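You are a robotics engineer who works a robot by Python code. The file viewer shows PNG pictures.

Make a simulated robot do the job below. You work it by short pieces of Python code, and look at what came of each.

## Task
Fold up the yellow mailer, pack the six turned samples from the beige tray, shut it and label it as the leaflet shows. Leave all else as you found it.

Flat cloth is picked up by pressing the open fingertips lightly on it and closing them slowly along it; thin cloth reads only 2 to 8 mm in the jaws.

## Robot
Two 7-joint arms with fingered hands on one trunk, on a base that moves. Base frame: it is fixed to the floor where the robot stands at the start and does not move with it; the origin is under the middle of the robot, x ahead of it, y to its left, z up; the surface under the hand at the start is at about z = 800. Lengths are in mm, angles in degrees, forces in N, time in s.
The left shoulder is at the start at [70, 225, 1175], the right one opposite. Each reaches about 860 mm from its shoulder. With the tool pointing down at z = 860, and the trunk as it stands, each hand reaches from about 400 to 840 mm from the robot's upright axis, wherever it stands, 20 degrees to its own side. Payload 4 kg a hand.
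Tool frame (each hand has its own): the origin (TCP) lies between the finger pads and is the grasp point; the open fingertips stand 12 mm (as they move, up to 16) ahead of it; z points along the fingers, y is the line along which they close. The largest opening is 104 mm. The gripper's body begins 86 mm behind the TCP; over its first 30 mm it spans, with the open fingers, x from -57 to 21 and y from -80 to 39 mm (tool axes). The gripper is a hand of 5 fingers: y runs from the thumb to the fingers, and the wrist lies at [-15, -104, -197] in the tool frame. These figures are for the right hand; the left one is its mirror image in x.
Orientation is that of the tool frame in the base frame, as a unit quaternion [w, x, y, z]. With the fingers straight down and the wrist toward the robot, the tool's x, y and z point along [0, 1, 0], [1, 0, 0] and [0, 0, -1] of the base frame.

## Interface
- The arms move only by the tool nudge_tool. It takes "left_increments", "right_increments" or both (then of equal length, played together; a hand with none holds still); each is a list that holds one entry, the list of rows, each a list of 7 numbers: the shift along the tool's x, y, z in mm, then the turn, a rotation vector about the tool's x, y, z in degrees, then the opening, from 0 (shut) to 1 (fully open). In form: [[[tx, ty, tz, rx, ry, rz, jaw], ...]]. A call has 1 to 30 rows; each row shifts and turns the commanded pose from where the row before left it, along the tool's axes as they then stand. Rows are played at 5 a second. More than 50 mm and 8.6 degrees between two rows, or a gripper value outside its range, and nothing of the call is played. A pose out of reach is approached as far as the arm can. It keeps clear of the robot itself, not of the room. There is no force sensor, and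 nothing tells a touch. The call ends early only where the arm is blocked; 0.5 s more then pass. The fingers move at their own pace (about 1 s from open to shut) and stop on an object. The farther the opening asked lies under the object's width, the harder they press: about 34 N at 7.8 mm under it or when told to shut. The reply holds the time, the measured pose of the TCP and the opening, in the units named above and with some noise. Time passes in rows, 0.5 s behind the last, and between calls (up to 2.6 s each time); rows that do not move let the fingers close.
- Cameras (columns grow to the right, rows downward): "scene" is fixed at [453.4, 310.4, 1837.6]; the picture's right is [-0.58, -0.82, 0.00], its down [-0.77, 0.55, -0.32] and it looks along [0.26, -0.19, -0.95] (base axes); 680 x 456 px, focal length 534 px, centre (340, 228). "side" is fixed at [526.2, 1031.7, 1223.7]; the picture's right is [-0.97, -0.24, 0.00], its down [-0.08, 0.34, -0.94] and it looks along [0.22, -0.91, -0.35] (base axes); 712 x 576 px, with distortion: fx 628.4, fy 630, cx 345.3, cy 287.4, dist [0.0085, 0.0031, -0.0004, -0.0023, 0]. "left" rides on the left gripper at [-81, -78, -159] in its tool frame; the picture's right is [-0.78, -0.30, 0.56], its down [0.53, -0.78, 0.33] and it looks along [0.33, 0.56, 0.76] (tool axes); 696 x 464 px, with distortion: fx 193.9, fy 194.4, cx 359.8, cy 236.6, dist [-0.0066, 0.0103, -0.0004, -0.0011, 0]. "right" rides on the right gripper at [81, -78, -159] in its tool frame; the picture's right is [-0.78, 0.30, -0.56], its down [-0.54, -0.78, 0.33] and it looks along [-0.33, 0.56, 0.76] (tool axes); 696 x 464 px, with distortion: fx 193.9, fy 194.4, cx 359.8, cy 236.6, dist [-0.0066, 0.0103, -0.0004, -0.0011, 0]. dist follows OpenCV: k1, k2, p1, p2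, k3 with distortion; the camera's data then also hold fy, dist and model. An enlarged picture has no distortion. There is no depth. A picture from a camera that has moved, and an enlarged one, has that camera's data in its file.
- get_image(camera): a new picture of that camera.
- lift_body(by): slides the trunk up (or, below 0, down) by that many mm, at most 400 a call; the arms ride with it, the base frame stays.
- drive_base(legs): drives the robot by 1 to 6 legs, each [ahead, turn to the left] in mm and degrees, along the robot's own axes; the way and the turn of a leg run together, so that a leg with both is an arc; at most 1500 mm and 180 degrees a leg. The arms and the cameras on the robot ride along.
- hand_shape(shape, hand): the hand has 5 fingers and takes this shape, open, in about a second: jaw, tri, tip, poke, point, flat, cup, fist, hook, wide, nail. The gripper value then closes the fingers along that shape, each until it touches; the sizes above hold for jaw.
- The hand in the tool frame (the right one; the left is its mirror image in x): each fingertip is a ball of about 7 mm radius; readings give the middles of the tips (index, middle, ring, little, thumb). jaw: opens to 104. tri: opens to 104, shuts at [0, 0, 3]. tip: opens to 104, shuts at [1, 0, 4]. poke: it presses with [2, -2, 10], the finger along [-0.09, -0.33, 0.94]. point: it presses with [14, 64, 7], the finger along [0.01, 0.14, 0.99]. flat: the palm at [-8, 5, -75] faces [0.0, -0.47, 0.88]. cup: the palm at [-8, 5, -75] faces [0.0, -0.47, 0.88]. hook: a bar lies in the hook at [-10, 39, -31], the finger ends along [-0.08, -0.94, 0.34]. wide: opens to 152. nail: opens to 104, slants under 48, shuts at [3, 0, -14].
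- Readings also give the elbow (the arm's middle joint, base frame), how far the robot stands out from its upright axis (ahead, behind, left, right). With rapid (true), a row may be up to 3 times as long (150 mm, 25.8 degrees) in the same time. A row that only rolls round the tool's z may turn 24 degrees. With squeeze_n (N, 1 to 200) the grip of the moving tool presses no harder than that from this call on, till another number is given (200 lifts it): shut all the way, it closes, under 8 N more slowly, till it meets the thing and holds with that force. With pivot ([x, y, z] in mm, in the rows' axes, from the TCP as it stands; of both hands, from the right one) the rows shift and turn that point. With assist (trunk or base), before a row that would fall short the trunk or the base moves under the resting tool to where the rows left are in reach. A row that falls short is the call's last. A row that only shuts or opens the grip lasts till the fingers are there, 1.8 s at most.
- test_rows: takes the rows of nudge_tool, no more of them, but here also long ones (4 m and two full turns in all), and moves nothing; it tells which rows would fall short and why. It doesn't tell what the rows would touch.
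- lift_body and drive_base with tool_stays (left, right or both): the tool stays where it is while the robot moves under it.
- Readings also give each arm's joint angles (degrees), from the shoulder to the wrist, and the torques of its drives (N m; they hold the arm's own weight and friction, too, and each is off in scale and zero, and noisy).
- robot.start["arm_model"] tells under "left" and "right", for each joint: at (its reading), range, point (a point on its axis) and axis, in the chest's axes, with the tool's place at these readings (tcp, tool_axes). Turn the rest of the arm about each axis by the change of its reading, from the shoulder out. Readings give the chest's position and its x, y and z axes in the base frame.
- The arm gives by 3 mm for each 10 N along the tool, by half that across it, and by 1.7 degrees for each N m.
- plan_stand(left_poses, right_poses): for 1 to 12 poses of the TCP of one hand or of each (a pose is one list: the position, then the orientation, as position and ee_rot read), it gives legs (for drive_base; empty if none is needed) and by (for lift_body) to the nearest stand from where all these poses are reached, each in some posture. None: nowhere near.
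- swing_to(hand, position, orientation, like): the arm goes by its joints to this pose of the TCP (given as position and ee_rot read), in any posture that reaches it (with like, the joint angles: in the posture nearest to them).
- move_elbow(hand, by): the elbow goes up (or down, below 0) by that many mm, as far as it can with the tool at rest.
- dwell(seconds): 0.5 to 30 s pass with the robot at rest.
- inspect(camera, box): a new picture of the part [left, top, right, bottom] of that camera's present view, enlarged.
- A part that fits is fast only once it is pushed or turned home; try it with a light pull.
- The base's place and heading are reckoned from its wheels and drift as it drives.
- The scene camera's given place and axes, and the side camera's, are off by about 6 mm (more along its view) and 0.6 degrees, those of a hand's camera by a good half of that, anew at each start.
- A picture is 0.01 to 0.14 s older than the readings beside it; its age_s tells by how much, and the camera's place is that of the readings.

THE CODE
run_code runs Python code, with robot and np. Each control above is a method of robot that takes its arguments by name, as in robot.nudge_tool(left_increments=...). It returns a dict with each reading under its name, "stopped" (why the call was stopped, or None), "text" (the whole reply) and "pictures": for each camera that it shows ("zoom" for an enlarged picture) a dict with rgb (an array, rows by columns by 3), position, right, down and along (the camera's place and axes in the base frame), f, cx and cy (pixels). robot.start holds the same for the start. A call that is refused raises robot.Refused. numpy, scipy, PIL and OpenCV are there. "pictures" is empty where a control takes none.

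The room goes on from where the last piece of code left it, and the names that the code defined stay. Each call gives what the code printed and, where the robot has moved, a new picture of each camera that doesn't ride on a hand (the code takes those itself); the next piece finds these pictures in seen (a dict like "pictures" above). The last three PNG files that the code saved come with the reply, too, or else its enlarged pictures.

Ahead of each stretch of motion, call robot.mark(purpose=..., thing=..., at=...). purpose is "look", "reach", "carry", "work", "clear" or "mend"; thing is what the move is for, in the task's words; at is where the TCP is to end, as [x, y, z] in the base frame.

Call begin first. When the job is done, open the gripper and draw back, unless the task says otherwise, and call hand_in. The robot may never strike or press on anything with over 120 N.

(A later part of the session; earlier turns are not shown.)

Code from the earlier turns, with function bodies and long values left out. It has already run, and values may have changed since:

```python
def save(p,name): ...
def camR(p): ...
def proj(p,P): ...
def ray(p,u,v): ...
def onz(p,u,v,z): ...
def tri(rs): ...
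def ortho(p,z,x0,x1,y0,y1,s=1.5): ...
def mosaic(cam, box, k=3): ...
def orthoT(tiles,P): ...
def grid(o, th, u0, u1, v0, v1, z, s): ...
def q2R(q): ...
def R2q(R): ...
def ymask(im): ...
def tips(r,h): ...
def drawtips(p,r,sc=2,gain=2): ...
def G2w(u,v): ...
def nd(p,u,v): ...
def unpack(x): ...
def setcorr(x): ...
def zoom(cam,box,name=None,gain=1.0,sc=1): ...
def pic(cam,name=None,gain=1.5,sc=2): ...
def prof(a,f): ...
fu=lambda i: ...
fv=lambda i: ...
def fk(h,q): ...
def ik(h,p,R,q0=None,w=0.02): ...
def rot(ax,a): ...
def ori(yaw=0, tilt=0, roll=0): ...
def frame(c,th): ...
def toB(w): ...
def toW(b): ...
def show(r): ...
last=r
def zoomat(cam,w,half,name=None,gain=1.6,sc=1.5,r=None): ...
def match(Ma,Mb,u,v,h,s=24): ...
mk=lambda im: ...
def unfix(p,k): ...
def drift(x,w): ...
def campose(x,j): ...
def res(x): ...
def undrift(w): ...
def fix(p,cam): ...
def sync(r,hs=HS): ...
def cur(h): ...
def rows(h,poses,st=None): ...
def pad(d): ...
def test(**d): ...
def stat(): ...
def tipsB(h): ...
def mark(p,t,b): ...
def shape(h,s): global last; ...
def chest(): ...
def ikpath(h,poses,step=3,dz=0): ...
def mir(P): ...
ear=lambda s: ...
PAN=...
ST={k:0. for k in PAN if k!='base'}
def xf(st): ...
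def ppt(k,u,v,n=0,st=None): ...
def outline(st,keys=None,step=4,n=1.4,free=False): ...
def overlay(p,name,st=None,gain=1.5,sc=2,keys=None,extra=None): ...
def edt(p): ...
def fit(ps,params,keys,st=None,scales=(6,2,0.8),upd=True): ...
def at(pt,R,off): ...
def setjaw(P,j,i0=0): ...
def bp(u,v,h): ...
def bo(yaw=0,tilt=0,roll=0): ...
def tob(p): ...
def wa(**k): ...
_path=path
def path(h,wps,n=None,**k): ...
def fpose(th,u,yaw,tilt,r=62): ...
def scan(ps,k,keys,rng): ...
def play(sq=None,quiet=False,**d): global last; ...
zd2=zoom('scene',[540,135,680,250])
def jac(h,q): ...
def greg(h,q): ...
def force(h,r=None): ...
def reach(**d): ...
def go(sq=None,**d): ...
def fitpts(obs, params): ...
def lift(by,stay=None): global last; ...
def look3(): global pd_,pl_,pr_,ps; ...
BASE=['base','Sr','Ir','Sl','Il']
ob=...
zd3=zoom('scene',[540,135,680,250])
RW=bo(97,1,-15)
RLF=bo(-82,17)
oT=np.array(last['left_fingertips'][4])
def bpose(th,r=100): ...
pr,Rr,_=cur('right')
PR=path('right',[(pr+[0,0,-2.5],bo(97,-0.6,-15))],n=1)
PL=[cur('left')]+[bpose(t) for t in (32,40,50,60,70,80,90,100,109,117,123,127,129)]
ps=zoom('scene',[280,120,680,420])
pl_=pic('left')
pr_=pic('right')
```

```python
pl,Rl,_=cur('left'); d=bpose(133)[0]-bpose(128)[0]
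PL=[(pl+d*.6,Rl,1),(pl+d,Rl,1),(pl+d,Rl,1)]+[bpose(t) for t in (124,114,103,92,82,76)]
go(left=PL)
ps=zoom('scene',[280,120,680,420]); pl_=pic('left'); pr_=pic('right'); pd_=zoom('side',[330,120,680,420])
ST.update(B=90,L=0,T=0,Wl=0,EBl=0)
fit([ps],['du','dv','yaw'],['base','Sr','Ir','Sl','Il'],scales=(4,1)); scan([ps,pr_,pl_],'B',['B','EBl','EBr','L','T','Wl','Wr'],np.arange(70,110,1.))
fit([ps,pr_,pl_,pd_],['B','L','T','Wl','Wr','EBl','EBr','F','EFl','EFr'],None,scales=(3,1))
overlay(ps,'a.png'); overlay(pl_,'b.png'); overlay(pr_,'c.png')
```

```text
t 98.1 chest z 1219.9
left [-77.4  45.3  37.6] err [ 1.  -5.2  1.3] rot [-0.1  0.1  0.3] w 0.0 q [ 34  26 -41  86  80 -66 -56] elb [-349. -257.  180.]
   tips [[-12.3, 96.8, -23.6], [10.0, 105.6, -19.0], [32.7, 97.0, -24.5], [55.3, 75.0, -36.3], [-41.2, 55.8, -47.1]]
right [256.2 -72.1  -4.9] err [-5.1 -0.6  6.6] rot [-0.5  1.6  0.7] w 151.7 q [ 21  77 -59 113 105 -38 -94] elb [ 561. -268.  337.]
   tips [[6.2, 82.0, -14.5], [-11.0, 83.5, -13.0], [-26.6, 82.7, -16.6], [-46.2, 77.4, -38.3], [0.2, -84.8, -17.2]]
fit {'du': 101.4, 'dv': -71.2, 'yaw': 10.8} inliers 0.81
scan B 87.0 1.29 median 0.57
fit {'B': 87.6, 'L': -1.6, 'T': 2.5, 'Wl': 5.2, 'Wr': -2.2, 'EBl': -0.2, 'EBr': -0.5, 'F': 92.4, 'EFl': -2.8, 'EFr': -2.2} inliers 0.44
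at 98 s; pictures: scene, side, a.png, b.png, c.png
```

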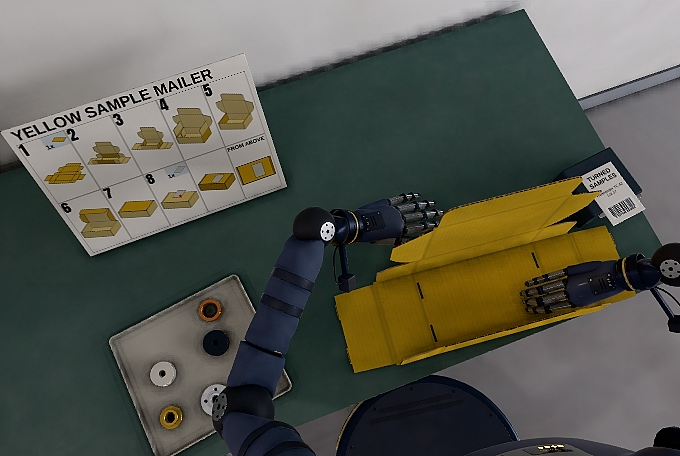

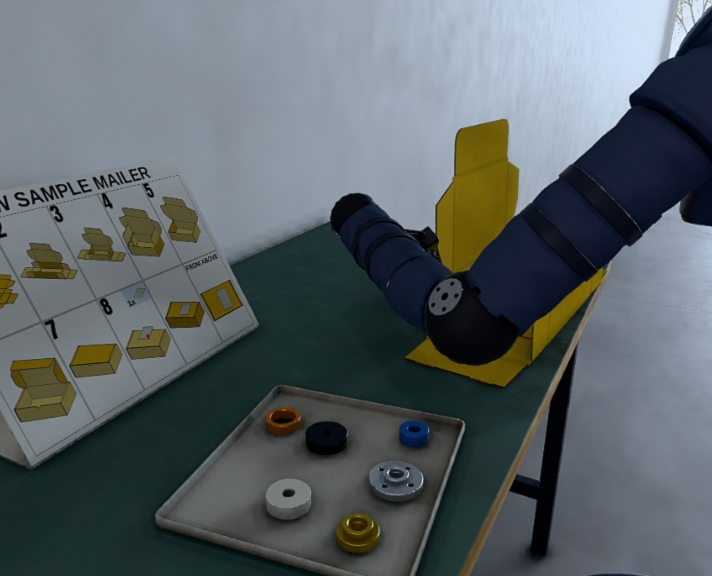

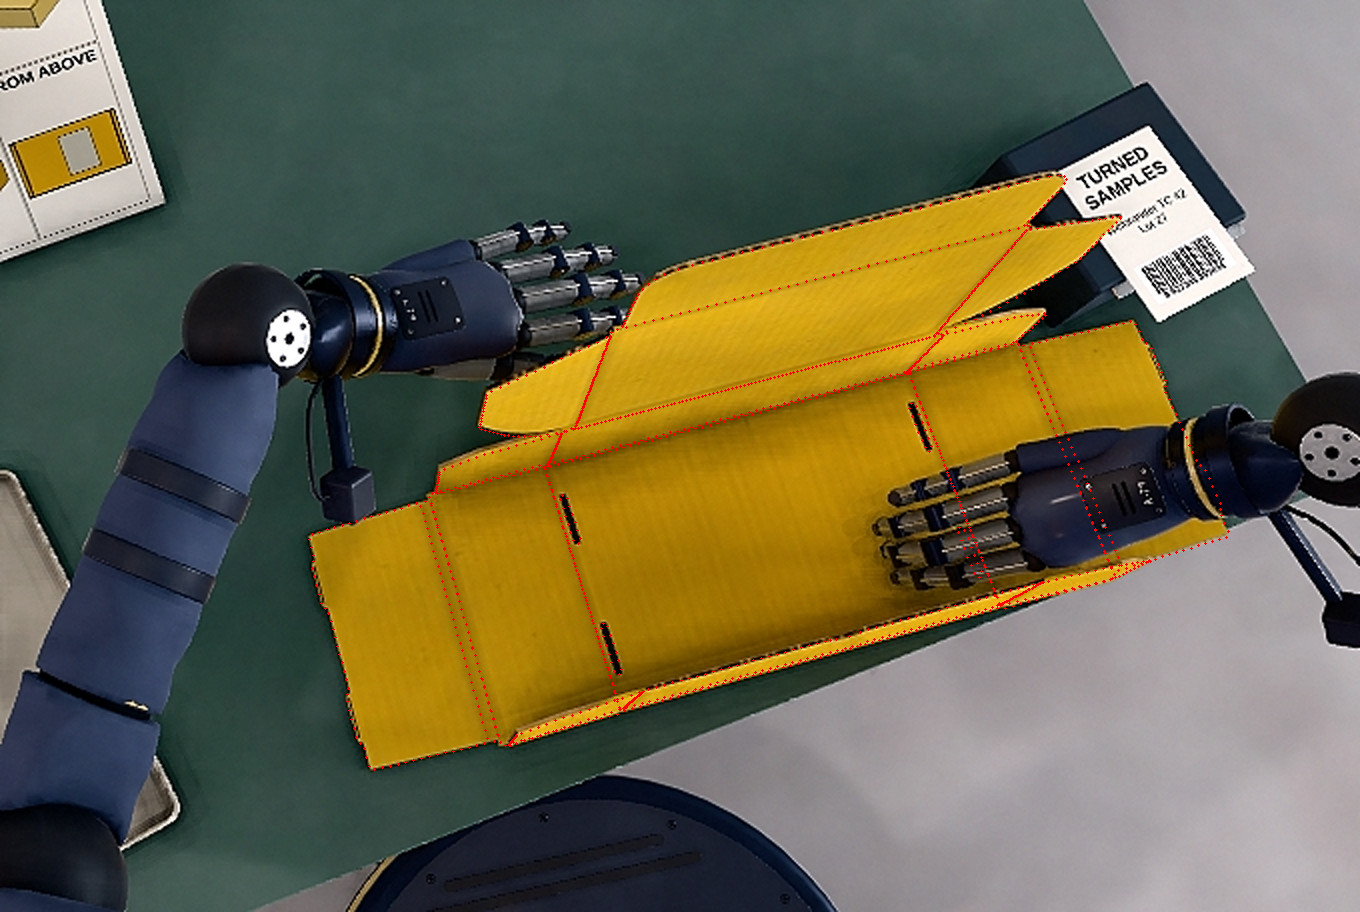

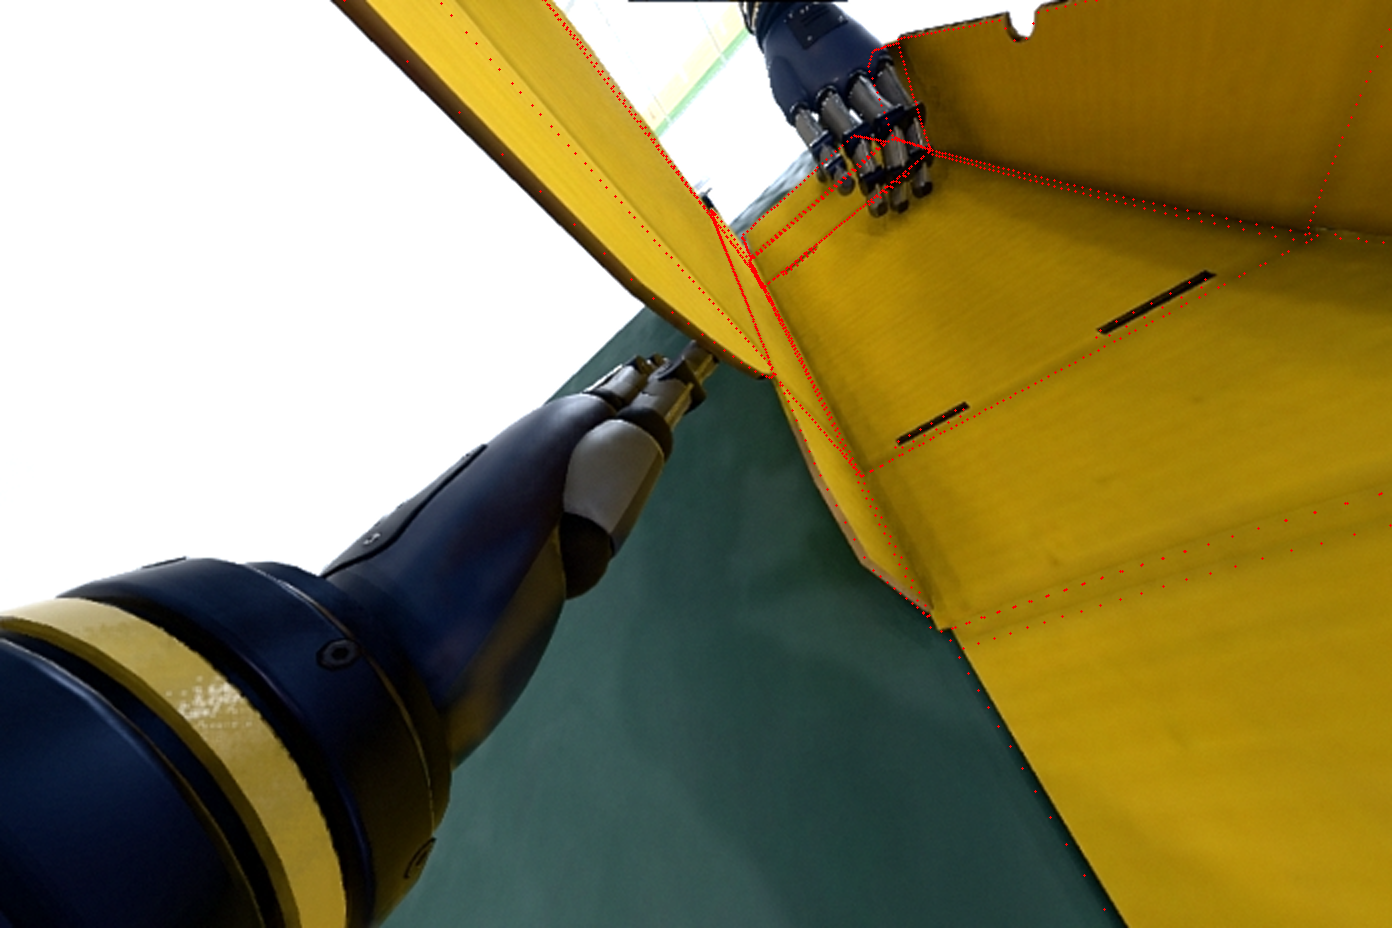

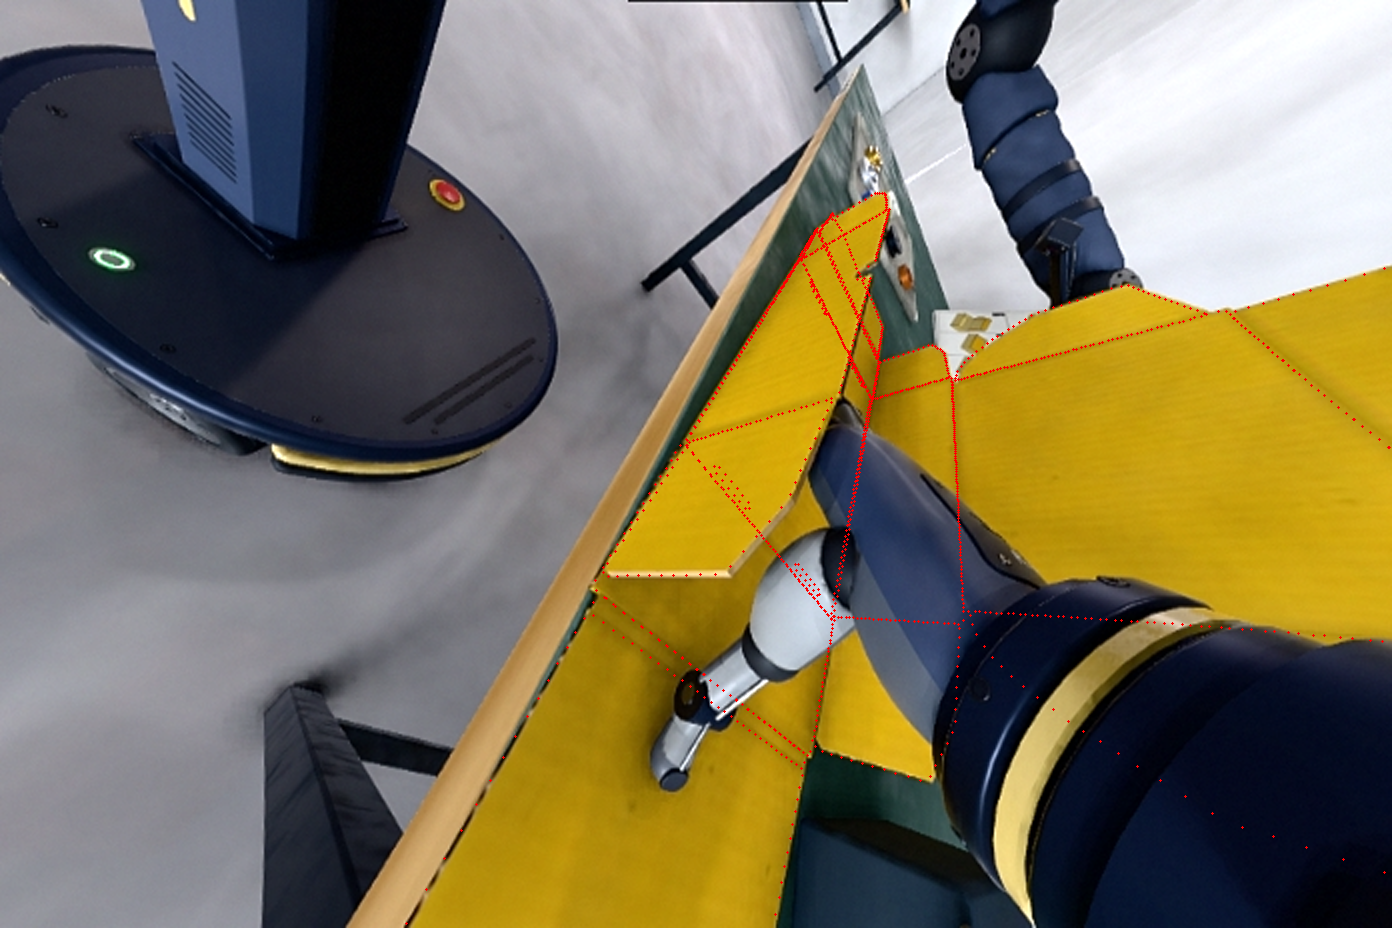

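```python
mark('reach','left corner flaps of the yellow mailer',bp(-250,95,35))
pl,Rl,_=cur('left')
go(left=path('left',[(bp(-255,135,55),bo(-90,8))],n=5)); shape('left','point'); stat()
print(np.round(tob(tipsB('left')),1))
zoomat('side',tips(last,'left')[0],120,'a.png',2,1.5,last); zoomat('left',tips(last,'left')[4],130,'b.png',1.6,1.5,last); zoomat('scene',tips(last,'left')[4],140,'c.png',2,1.5,last)
```

```text
t 99.6 chest z 1219.9
left [-174.5   10.1   55.8] err [-0.1 -3.5  0.8] rot [0.2 0.1 0. ] w 0.0 q [ 32  38 -37  93  86 -74 -59] elb [-412. -292.  206.]
   tips [[-12.3, 96.8, -23.6], [10.0, 105.6, -19.0], [32.7, 97.0, -24.5], [55.3, 75.0, -36.3], [-41.2, 55.8, -47.1]]
right [256.2 -72.2  -5.1] err [-5.1 -0.7  6.4] rot [-0.3  1.5  0.5] w 152.2 q [ 21  77 -59 113 104 -38 -94] elb [ 561. -268.  337.]
   tips [[5.6, 82.6, -15.5], [-11.0, 83.5, -13.0], [-26.6, 82.7, -16.6], [-46.2, 77.4, -38.3], [0.2, -84.8, -17.2]]
t 100.5 chest z 1219.8
left [-174.2   10.5   55.8] err [ 0.2 -3.2  0.8] rot [0.1 0.2 0.4] w 0.0 q [ 32  38 -37  93  86 -74 -59] elb [-412. -292.  206.]
   tips [[-14.5, 65.0, -1.5], [10.0, -8.2, -51.7], [23.9, -10.2, -57.0], [36.7, -11.2, -59.1], [-18.7, 33.7, -27.2]]
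right [256.5 -72.4  -5. ] err [-4.8 -0.9  6.5] rot [-0.4  1.7  0.7] w 151.9 q [ 21  77 -59 113 104 -38 -94] elb [ 561. -268.  337.]
   tips [[6.2, 81.6, -14.2], [-11.0, 83.5, -13.0], [-26.6, 82.7, -16.6], [-46.2, 77.4, -38.3], [0.2, -84.8, -17.2]]
[[-191.1  117.7   66.1]
 [-270.6  141.6  105.9]
 [-273.3  155.5  111. ]
 [-274.7  168.3  112.9]
 [-225.5  113.2   87.3]]
at 101 s; pictures: scene, side, a.png, b.png, c.png
```

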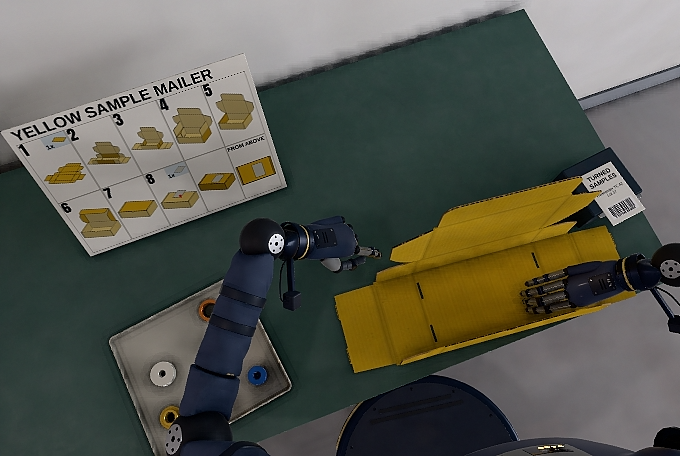

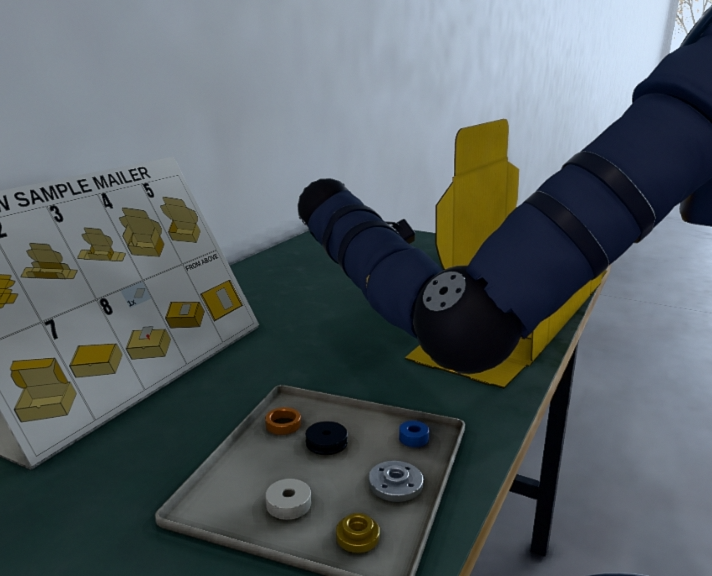

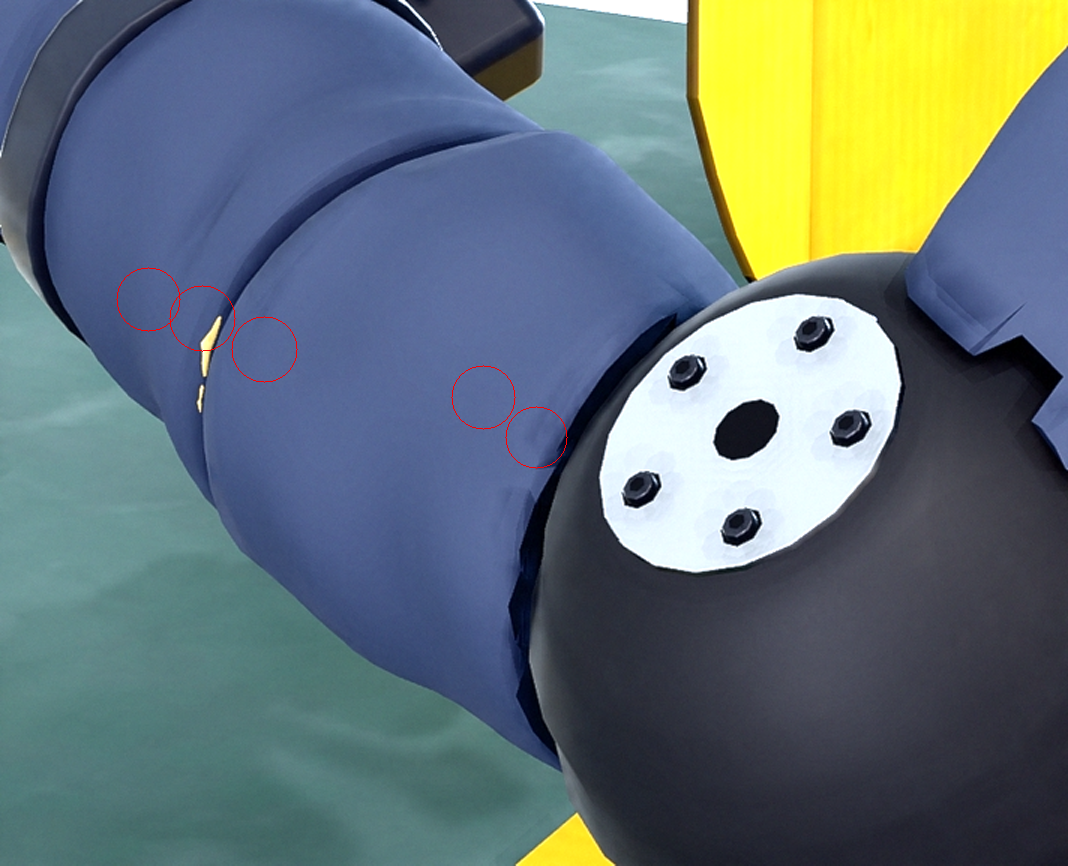

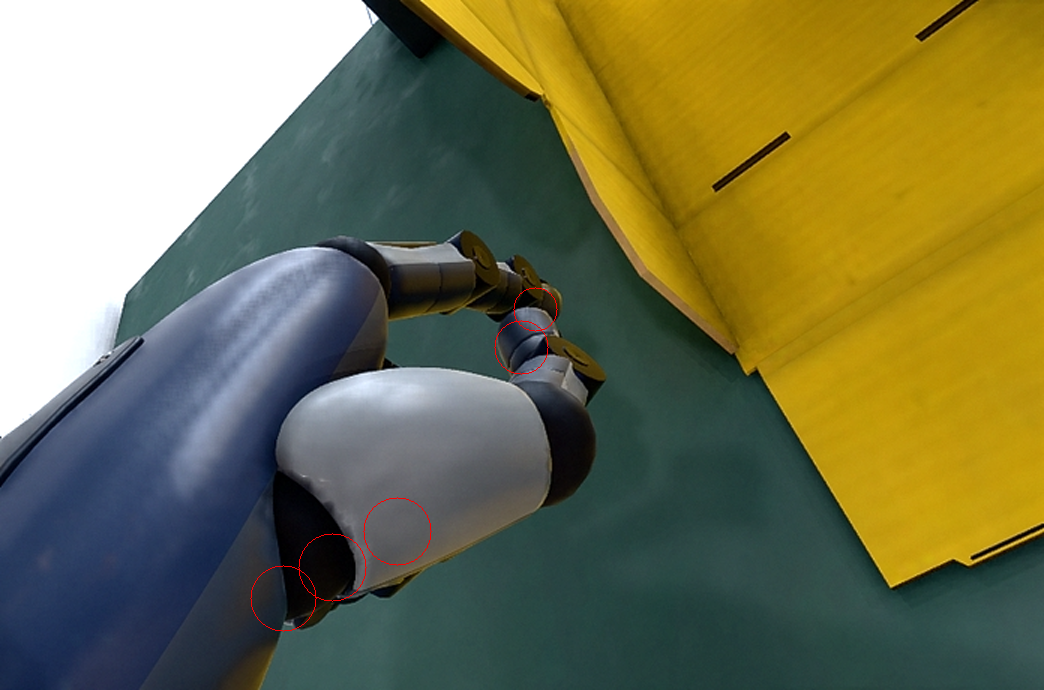

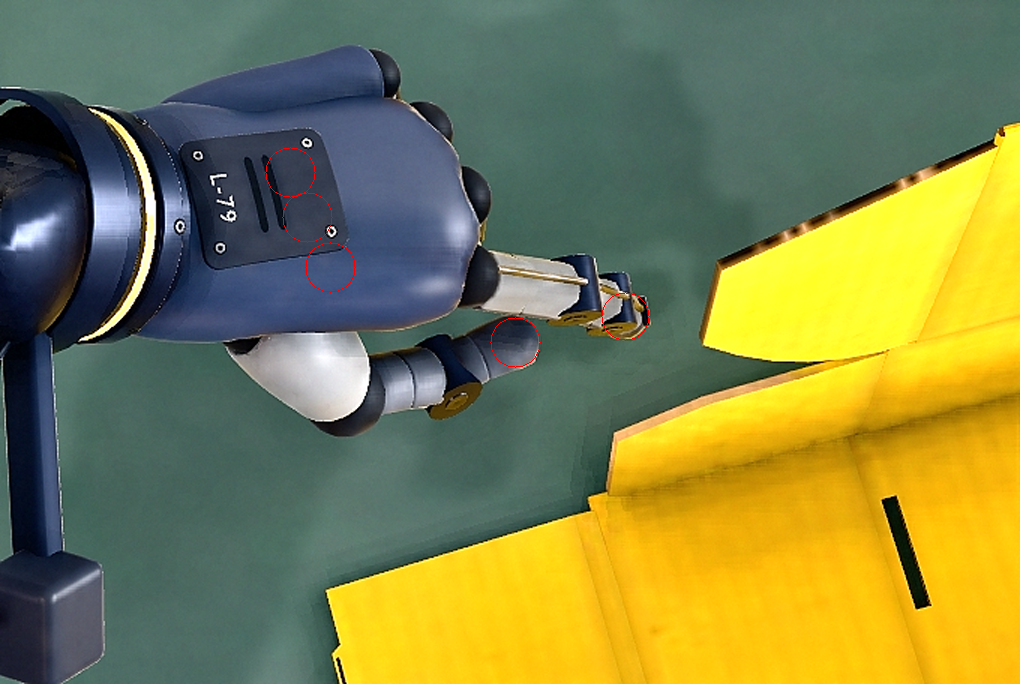

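```python
look3()
stat()
print(ST)
zoom('scene',[280,120,680,420],'a.png')
import inspect as _i
```

```text
t 100.5 chest z 1219.8
left [-174.2   10.5   55.8] err [ 0.2 -3.2  0.8] rot [0.1 0.2 0.4] w 0.0 q [ 32  38 -37  93  86 -74 -59] elb [-412. -292.  206.]
   tips [[-14.5, 65.0, -1.5], [10.0, -8.2, -51.7], [23.9, -10.2, -57.0], [36.7, -11.2, -59.1], [-18.7, 33.7, -27.2]]
right [256.5 -72.4  -5. ] err [-4.8 -0.9  6.5] rot [-0.4  1.7  0.7] w 151.9 q [ 21  77 -59 113 104 -38 -94] elb [ 561. -268.  337.]
   tips [[6.2, 81.6, -14.2], [-11.0, 83.5, -13.0], [-26.6, 82.7, -16.6], [-46.2, 77.4, -38.3], [0.2, -84.8, -17.2]]
{'F': 92.36572661101627, 'B': 87.64660009379827, 'L': -1.6035321485614986, 'T': 2.486913362737937, 'EFr': -2.18536424326237, 'EBr': -0.5163224080517921, 'Wr': -2.2293860941113053, 'Sr': 0, 'Mr': 0.0, 'Ir': 0.0, 'EFl': -2.754309980558105, 'EBl': -0.21940214017024573, 'Wl': 5.178198235582727, 'Sl': 0, 'Ml': 0.0, 'Il': 0.0, 'du': 101.36562292050053, 'dv': -71.24994314281116, 'yaw': 10.786632323782783, 'dh': 0, 'pitch': 0, 'roll': 0}
at 101 s; pictures: a.png
```

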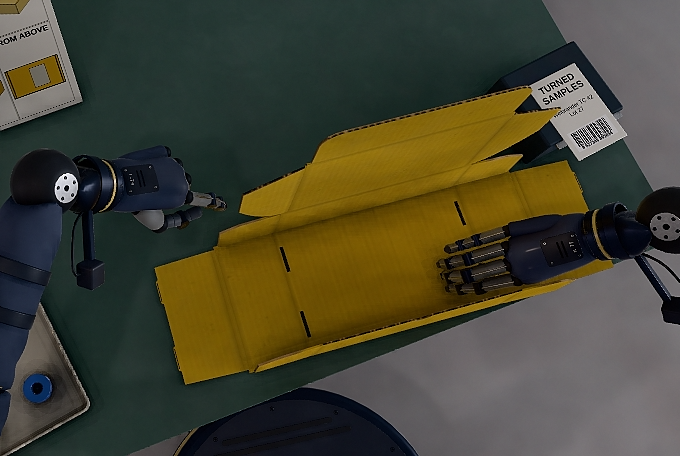

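```python
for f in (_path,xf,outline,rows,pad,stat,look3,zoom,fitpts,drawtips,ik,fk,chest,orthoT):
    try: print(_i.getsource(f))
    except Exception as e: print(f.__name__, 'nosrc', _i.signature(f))
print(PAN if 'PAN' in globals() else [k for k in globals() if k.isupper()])
overlay(pl_,'a.png')
overlay(pr_,'b.png')
save(np.clip(pd_['rgb']*1.4,0,255).astype(np.uint8),'c.png')
```

```text
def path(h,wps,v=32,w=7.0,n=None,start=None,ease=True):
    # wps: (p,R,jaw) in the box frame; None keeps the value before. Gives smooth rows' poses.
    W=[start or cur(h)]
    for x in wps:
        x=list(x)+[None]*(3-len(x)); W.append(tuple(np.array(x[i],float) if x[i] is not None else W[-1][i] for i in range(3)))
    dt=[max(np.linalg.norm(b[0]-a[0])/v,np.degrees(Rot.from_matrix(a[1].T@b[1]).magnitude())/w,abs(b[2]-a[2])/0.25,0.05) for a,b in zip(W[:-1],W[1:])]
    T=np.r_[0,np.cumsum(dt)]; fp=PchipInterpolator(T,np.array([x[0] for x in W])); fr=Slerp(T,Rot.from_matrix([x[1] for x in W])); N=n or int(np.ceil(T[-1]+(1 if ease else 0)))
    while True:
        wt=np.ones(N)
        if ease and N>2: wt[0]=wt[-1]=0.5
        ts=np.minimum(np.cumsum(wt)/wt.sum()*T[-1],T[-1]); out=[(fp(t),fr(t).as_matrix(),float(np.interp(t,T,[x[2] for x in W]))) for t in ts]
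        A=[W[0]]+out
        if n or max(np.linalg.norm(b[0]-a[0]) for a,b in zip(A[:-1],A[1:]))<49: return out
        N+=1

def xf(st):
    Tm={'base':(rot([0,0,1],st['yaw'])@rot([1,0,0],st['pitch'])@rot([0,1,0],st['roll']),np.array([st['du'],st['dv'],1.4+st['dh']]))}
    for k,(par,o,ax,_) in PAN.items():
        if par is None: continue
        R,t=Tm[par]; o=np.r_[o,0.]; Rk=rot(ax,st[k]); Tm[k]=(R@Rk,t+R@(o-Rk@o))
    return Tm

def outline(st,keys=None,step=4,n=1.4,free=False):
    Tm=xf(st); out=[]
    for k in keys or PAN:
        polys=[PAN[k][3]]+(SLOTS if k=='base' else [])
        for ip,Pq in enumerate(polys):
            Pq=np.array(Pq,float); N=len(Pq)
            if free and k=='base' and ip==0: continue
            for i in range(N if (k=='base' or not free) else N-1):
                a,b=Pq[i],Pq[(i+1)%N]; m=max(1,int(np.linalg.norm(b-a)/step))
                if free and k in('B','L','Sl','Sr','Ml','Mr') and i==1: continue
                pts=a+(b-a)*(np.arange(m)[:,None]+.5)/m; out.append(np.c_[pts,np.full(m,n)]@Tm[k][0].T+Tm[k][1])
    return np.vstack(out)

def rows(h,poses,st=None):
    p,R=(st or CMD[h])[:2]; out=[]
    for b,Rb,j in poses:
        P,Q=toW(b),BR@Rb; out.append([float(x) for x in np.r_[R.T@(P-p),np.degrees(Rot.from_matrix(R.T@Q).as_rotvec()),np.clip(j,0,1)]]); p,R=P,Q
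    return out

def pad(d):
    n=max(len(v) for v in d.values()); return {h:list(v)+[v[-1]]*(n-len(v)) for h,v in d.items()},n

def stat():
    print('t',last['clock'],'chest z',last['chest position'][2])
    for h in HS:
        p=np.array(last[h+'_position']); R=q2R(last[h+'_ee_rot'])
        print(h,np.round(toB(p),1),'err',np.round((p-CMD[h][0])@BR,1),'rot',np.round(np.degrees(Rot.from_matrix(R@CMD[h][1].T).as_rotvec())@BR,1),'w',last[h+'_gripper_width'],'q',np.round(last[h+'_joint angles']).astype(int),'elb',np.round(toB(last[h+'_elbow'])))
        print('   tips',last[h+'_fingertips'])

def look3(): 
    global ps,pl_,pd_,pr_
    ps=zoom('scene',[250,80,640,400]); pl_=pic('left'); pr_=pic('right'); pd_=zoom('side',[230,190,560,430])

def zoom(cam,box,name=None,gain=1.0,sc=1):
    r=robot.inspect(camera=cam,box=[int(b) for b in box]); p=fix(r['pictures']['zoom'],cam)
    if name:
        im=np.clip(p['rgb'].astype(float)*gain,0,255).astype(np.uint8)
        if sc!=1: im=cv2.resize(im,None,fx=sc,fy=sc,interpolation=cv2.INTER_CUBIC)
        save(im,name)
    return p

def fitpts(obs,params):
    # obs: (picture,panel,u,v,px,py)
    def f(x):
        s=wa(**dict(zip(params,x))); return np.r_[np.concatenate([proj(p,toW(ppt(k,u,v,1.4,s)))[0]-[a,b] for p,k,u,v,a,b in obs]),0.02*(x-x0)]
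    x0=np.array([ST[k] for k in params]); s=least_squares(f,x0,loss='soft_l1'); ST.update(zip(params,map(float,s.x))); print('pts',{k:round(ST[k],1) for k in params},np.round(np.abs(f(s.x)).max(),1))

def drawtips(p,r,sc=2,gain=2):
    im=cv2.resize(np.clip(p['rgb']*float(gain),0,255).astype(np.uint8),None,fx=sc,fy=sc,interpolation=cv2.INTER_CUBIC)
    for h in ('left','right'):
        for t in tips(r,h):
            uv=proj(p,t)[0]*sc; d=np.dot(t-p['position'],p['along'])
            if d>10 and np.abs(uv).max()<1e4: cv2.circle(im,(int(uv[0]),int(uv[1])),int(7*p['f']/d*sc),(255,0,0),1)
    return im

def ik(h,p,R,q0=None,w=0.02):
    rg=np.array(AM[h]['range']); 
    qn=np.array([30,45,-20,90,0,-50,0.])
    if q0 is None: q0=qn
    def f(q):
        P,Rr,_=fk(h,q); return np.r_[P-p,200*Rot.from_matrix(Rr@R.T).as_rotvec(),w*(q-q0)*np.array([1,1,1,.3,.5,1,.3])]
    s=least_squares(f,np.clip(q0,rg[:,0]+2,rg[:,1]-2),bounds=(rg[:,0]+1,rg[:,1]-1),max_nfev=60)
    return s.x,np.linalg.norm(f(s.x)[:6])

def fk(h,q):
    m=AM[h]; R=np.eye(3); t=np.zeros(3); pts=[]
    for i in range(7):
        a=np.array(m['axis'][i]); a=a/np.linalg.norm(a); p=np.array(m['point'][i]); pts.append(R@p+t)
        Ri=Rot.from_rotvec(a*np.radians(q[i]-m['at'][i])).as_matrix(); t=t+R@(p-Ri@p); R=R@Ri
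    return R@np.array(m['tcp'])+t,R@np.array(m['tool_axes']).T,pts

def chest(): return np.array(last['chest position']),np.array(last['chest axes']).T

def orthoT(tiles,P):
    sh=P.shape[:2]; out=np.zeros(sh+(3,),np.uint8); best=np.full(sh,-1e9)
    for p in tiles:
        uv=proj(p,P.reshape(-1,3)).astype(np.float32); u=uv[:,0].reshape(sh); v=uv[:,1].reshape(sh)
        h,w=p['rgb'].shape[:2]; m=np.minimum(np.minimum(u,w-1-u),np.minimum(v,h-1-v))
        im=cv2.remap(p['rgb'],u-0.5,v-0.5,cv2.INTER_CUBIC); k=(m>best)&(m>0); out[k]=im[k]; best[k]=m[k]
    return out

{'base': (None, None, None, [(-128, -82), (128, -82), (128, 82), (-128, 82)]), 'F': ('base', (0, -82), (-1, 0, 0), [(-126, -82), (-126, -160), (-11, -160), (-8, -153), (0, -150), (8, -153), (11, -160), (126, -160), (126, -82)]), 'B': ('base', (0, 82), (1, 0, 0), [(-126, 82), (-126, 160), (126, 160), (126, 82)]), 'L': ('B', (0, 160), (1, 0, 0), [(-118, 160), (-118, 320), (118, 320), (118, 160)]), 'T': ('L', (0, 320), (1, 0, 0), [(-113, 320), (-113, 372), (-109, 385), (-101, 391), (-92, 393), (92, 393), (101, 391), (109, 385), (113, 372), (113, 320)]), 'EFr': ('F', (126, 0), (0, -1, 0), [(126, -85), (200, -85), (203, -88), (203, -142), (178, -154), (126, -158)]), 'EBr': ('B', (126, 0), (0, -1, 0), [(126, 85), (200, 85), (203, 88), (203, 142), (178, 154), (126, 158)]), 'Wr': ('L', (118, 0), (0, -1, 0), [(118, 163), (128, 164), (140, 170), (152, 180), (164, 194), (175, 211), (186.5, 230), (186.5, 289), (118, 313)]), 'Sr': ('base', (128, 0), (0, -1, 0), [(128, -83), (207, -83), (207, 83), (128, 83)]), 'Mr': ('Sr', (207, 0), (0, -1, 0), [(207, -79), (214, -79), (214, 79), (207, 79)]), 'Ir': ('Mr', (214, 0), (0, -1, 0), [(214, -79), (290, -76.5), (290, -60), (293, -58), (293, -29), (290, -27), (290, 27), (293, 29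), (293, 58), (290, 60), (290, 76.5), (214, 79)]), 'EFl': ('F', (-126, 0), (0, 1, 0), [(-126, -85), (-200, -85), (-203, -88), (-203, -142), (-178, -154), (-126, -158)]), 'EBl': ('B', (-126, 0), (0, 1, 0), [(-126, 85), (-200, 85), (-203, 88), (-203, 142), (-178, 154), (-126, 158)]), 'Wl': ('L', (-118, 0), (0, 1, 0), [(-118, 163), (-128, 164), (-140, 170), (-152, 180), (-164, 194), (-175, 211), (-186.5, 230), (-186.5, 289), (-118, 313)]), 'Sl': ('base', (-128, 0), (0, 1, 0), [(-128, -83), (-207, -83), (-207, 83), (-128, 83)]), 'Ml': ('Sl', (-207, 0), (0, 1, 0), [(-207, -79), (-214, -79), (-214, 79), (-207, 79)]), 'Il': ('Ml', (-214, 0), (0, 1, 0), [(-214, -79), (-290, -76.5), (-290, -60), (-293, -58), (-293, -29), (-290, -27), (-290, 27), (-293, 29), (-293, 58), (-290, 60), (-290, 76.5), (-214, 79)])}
at 101 s; pictures: a.png, b.png, c.png
```

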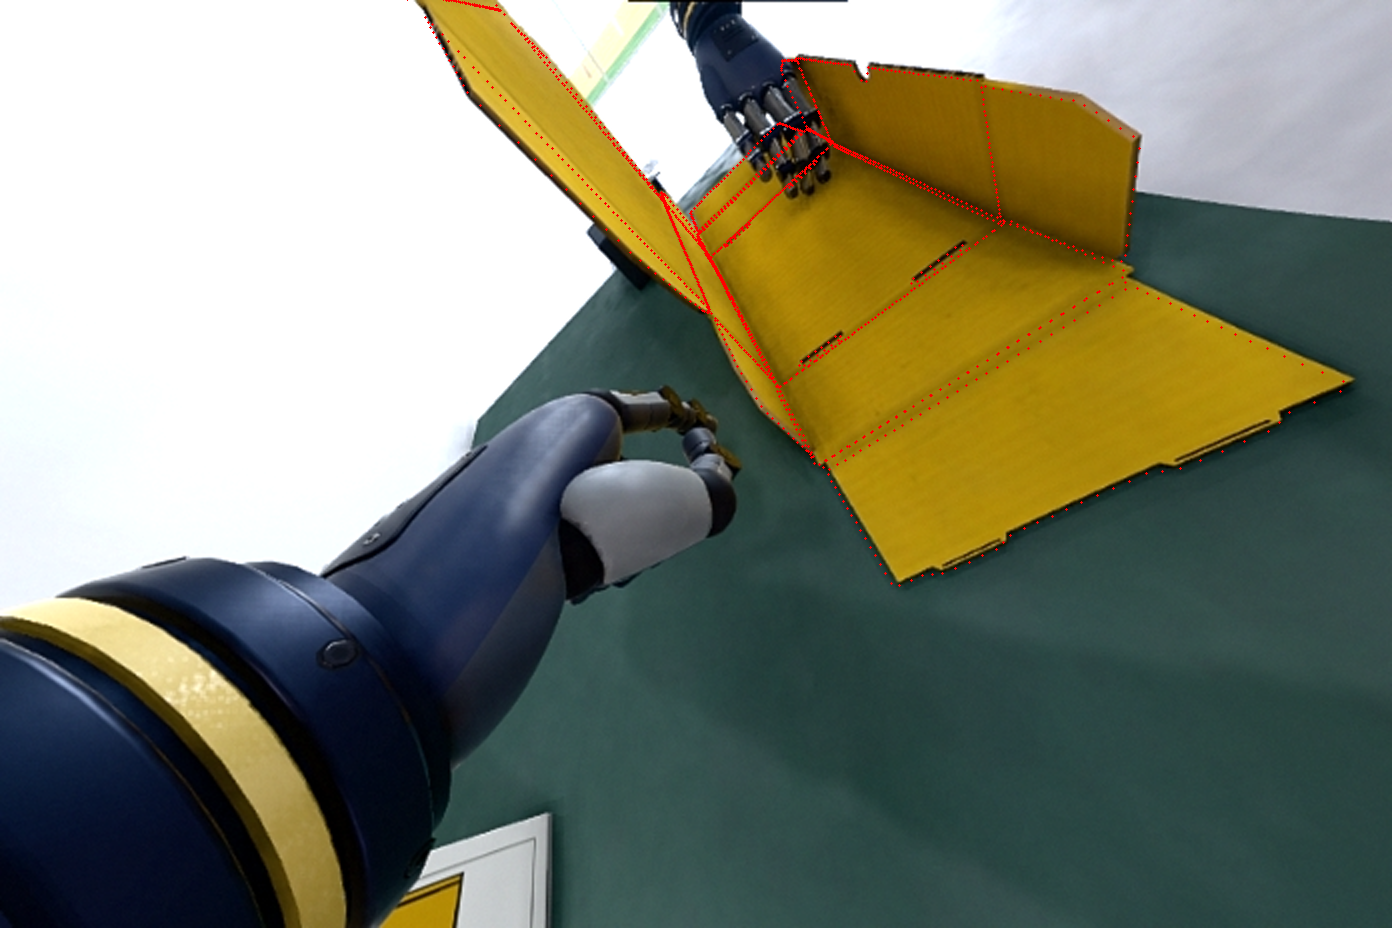

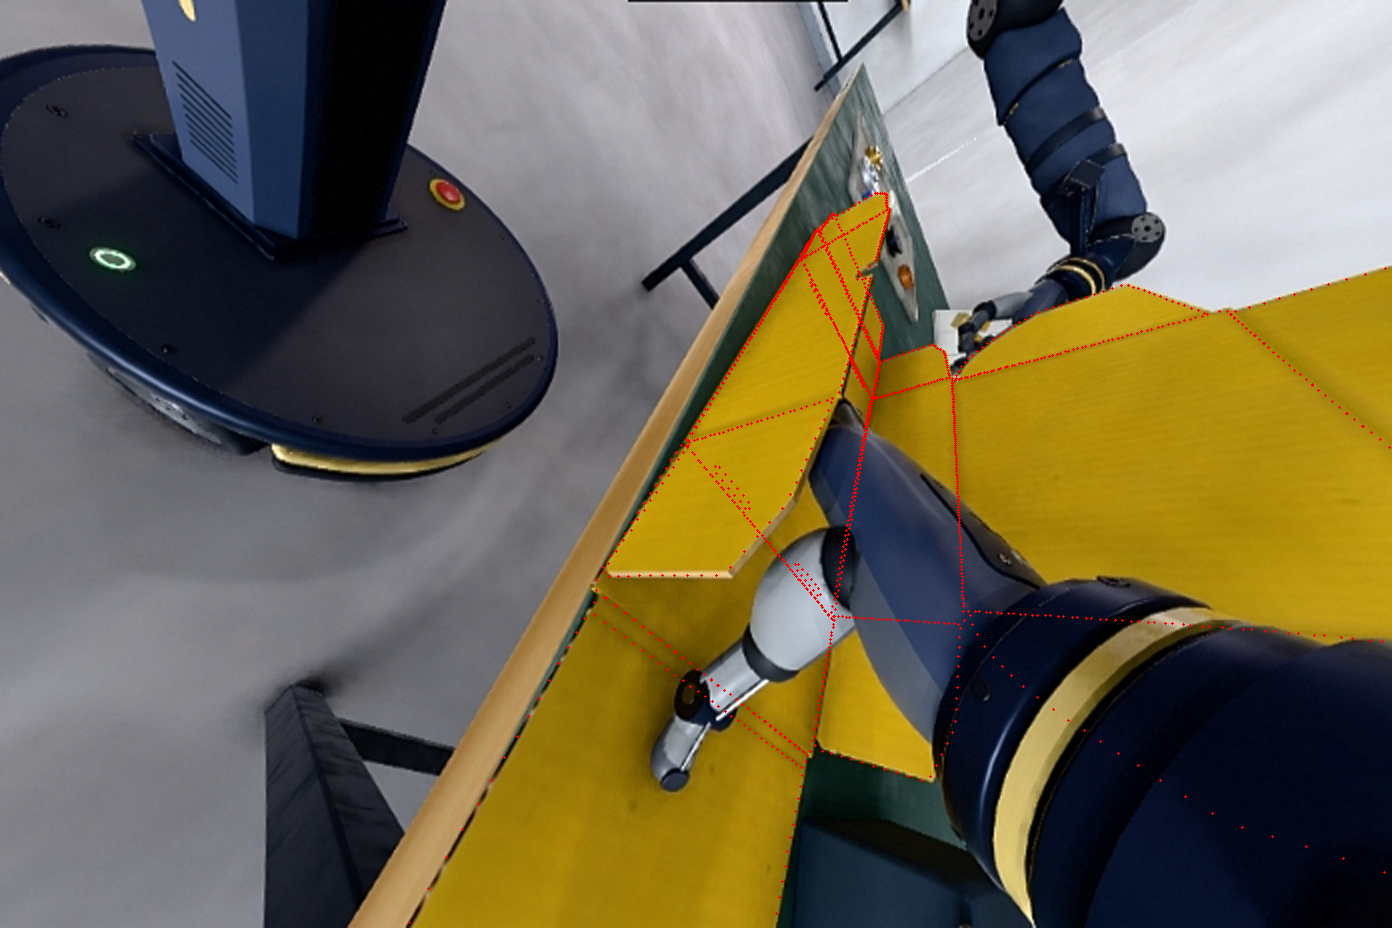

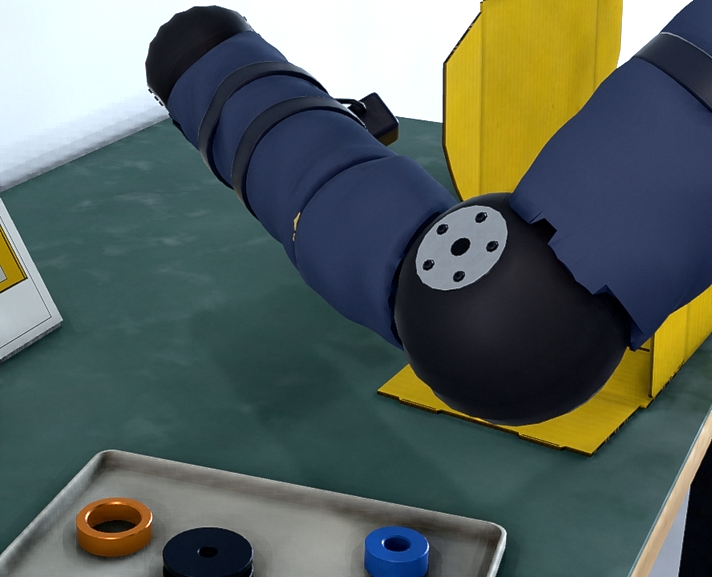

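```python
IDX={'left':np.array([-14.5,65,-1.5]),'right':np.array([14.5,65,-1.5])}
def ip(h,u,v,z,yaw,tilt=8,roll=0,j=1.0):
    R=bo(yaw,tilt,roll); return (at(bp(u,v,z),R,IDX[h]),R,j)
def eartip(sx,sy,th,r=60,o=8.5):
    # sx=-1 left, sy=+1 rear
    c,s=np.cos(np.radians(th)),np.sin(np.radians(th))
    return sx*(126+r*c+o*s), sy*(82-r*s+o*c)
print(cur('left')[2], tob(tipsB('left')[0]), force('right'))
J=cur('left')[2]
W=[ip('left',-188,100,40,-90,j=J)]
for th,yw in [(0,-89),(22,-83),(45,-75),(68,-66),(90,-58),(115,-50),(139,-45)]:
    W.append(ip('left',*eartip(-1,1,th),34,yw,j=J))
P1=path('left',W,v=22,w=6)
P2=path('left',[ip('left',*eartip(-1,1,105,62),36,-52,j=J),ip('left',-165,8,42,-68,j=J)],v=32,start=P1[-1])
print(len(P1),len(P2)); print(reach(left=P1+P2))
W=[ip('left',-218,-50,42,-90,j=J),ip('left',-220,-92,40,-98,j=J),ip('left',-195,-100,36,-98,j=J)]
for th,yw in [(0,-98),(22,-96),(45,-94),(68,-92),(90,-90),(115,-88),(139,-86)]:
    W.append(ip('left',*eartip(-1,-1,th),34,yw,j=J))
P3=path('left',W,v=25,w=6,start=P2[-1])
ikpath('left',P1+P2+P3,3)
print(reach(left=P1+P2+P3))
```

```text
1.0 [-191.07890491  117.70402118   66.05311183] [  0.8   2.9 -20. ]
12 5
True
0 [ 31  38 -37  92  86 -73 -60] 0.0 elb [-408. -293.  200.]
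3 [ 20  42 -35 105  79 -65 -51] 0.0 elb [-421. -348.  189.]
6 [  7  44 -35 122  57 -55 -23] 0.0 elb [-422. -403.  180.]
9 [  3  35 -42 129  23 -60   7] 0.0 elb [-378. -414.  145.]
12 [  4  32 -45 129  17 -62  12] 0.0 elb [-361. -409.  134.]
15 [  3  45 -34 128  50 -55 -16] 0.0 elb [-424. -422.  182.]
18 [  3  52 -30 124  70 -55 -37] 0.0 elb [-450. -425.  209.]
21 [  1  58 -30 124  85 -59 -57] 0.0 elb [-469. -434.  235.]
24 [  5  51 -35 124  79 -63 -55] 0.0 elb [-447. -417.  206.]
27 [ 13  41 -38 118  71 -65 -46] 0.0 elb [-412. -376.  174.]
30 [ 12  34 -43 121  58 -64 -33] 0.0 elb [-379. -370.  150.]
True
at 101 s; pictures: scene, side
```

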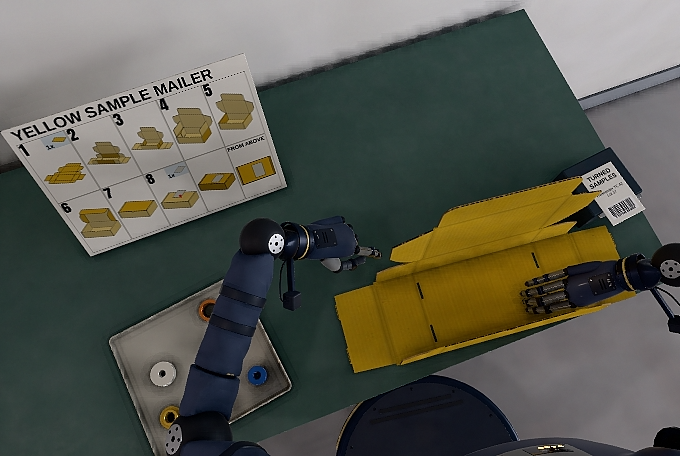

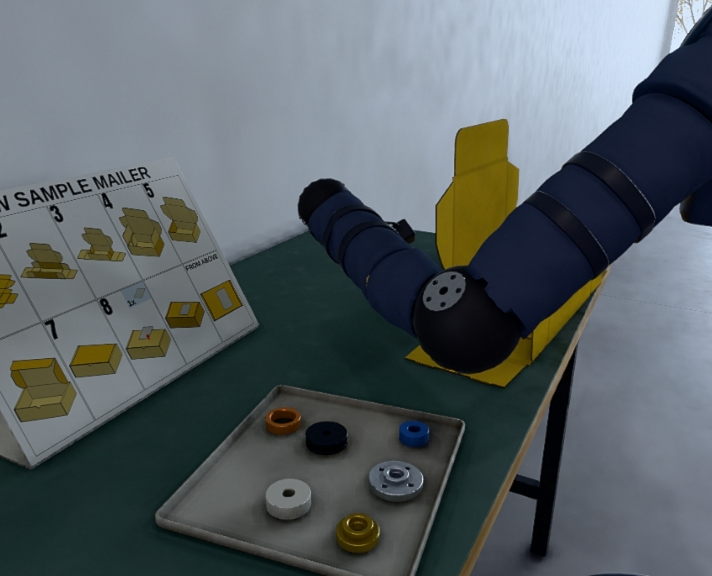

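```python
mark('work','rear-left corner flap of the mailer',P1[-1][0])
go(left=P1+[P1[-1]]+P2)
look3()
scan([ps,pl_,pr_],'EBl',['EBl'],np.arange(0,150,2.))
overlay(pl_,'a.png'); overlay(ps,'b.png')
```

```text
t 104.6 chest z 1219.8
left [-124.6 -118.5   33.2] err [-0.6 -1.7  1.7] rot [0.  0.3 0.2] w 95.8 q [  4  49 -35 128  55 -53 -19] elb [-438. -417.  198.]
   tips [[-14.4, 63.1, 0.0], [9.5, -7.3, -56.7], [24.7, -9.2, -63.2], [37.6, -10.5, -67.6], [-17.7, 31.5, -26.4]]
right [256.2 -72.   -5.1] err [-5.1 -0.5  6.4] rot [-0.4  1.5  0.4] w 151.8 q [ 21  77 -59 113 104 -38 -94] elb [ 561. -268.  337.]
   tips [[6.0, 81.9, -15.1], [-11.0, 83.5, -13.0], [-26.6, 82.7, -16.6], [-46.2, 77.4, -38.3], [0.3, -84.2, -17.0]]
scan EBl 88.0 1.85 median 0.79
at 105 s; pictures: scene, side, a.png, b.png
```

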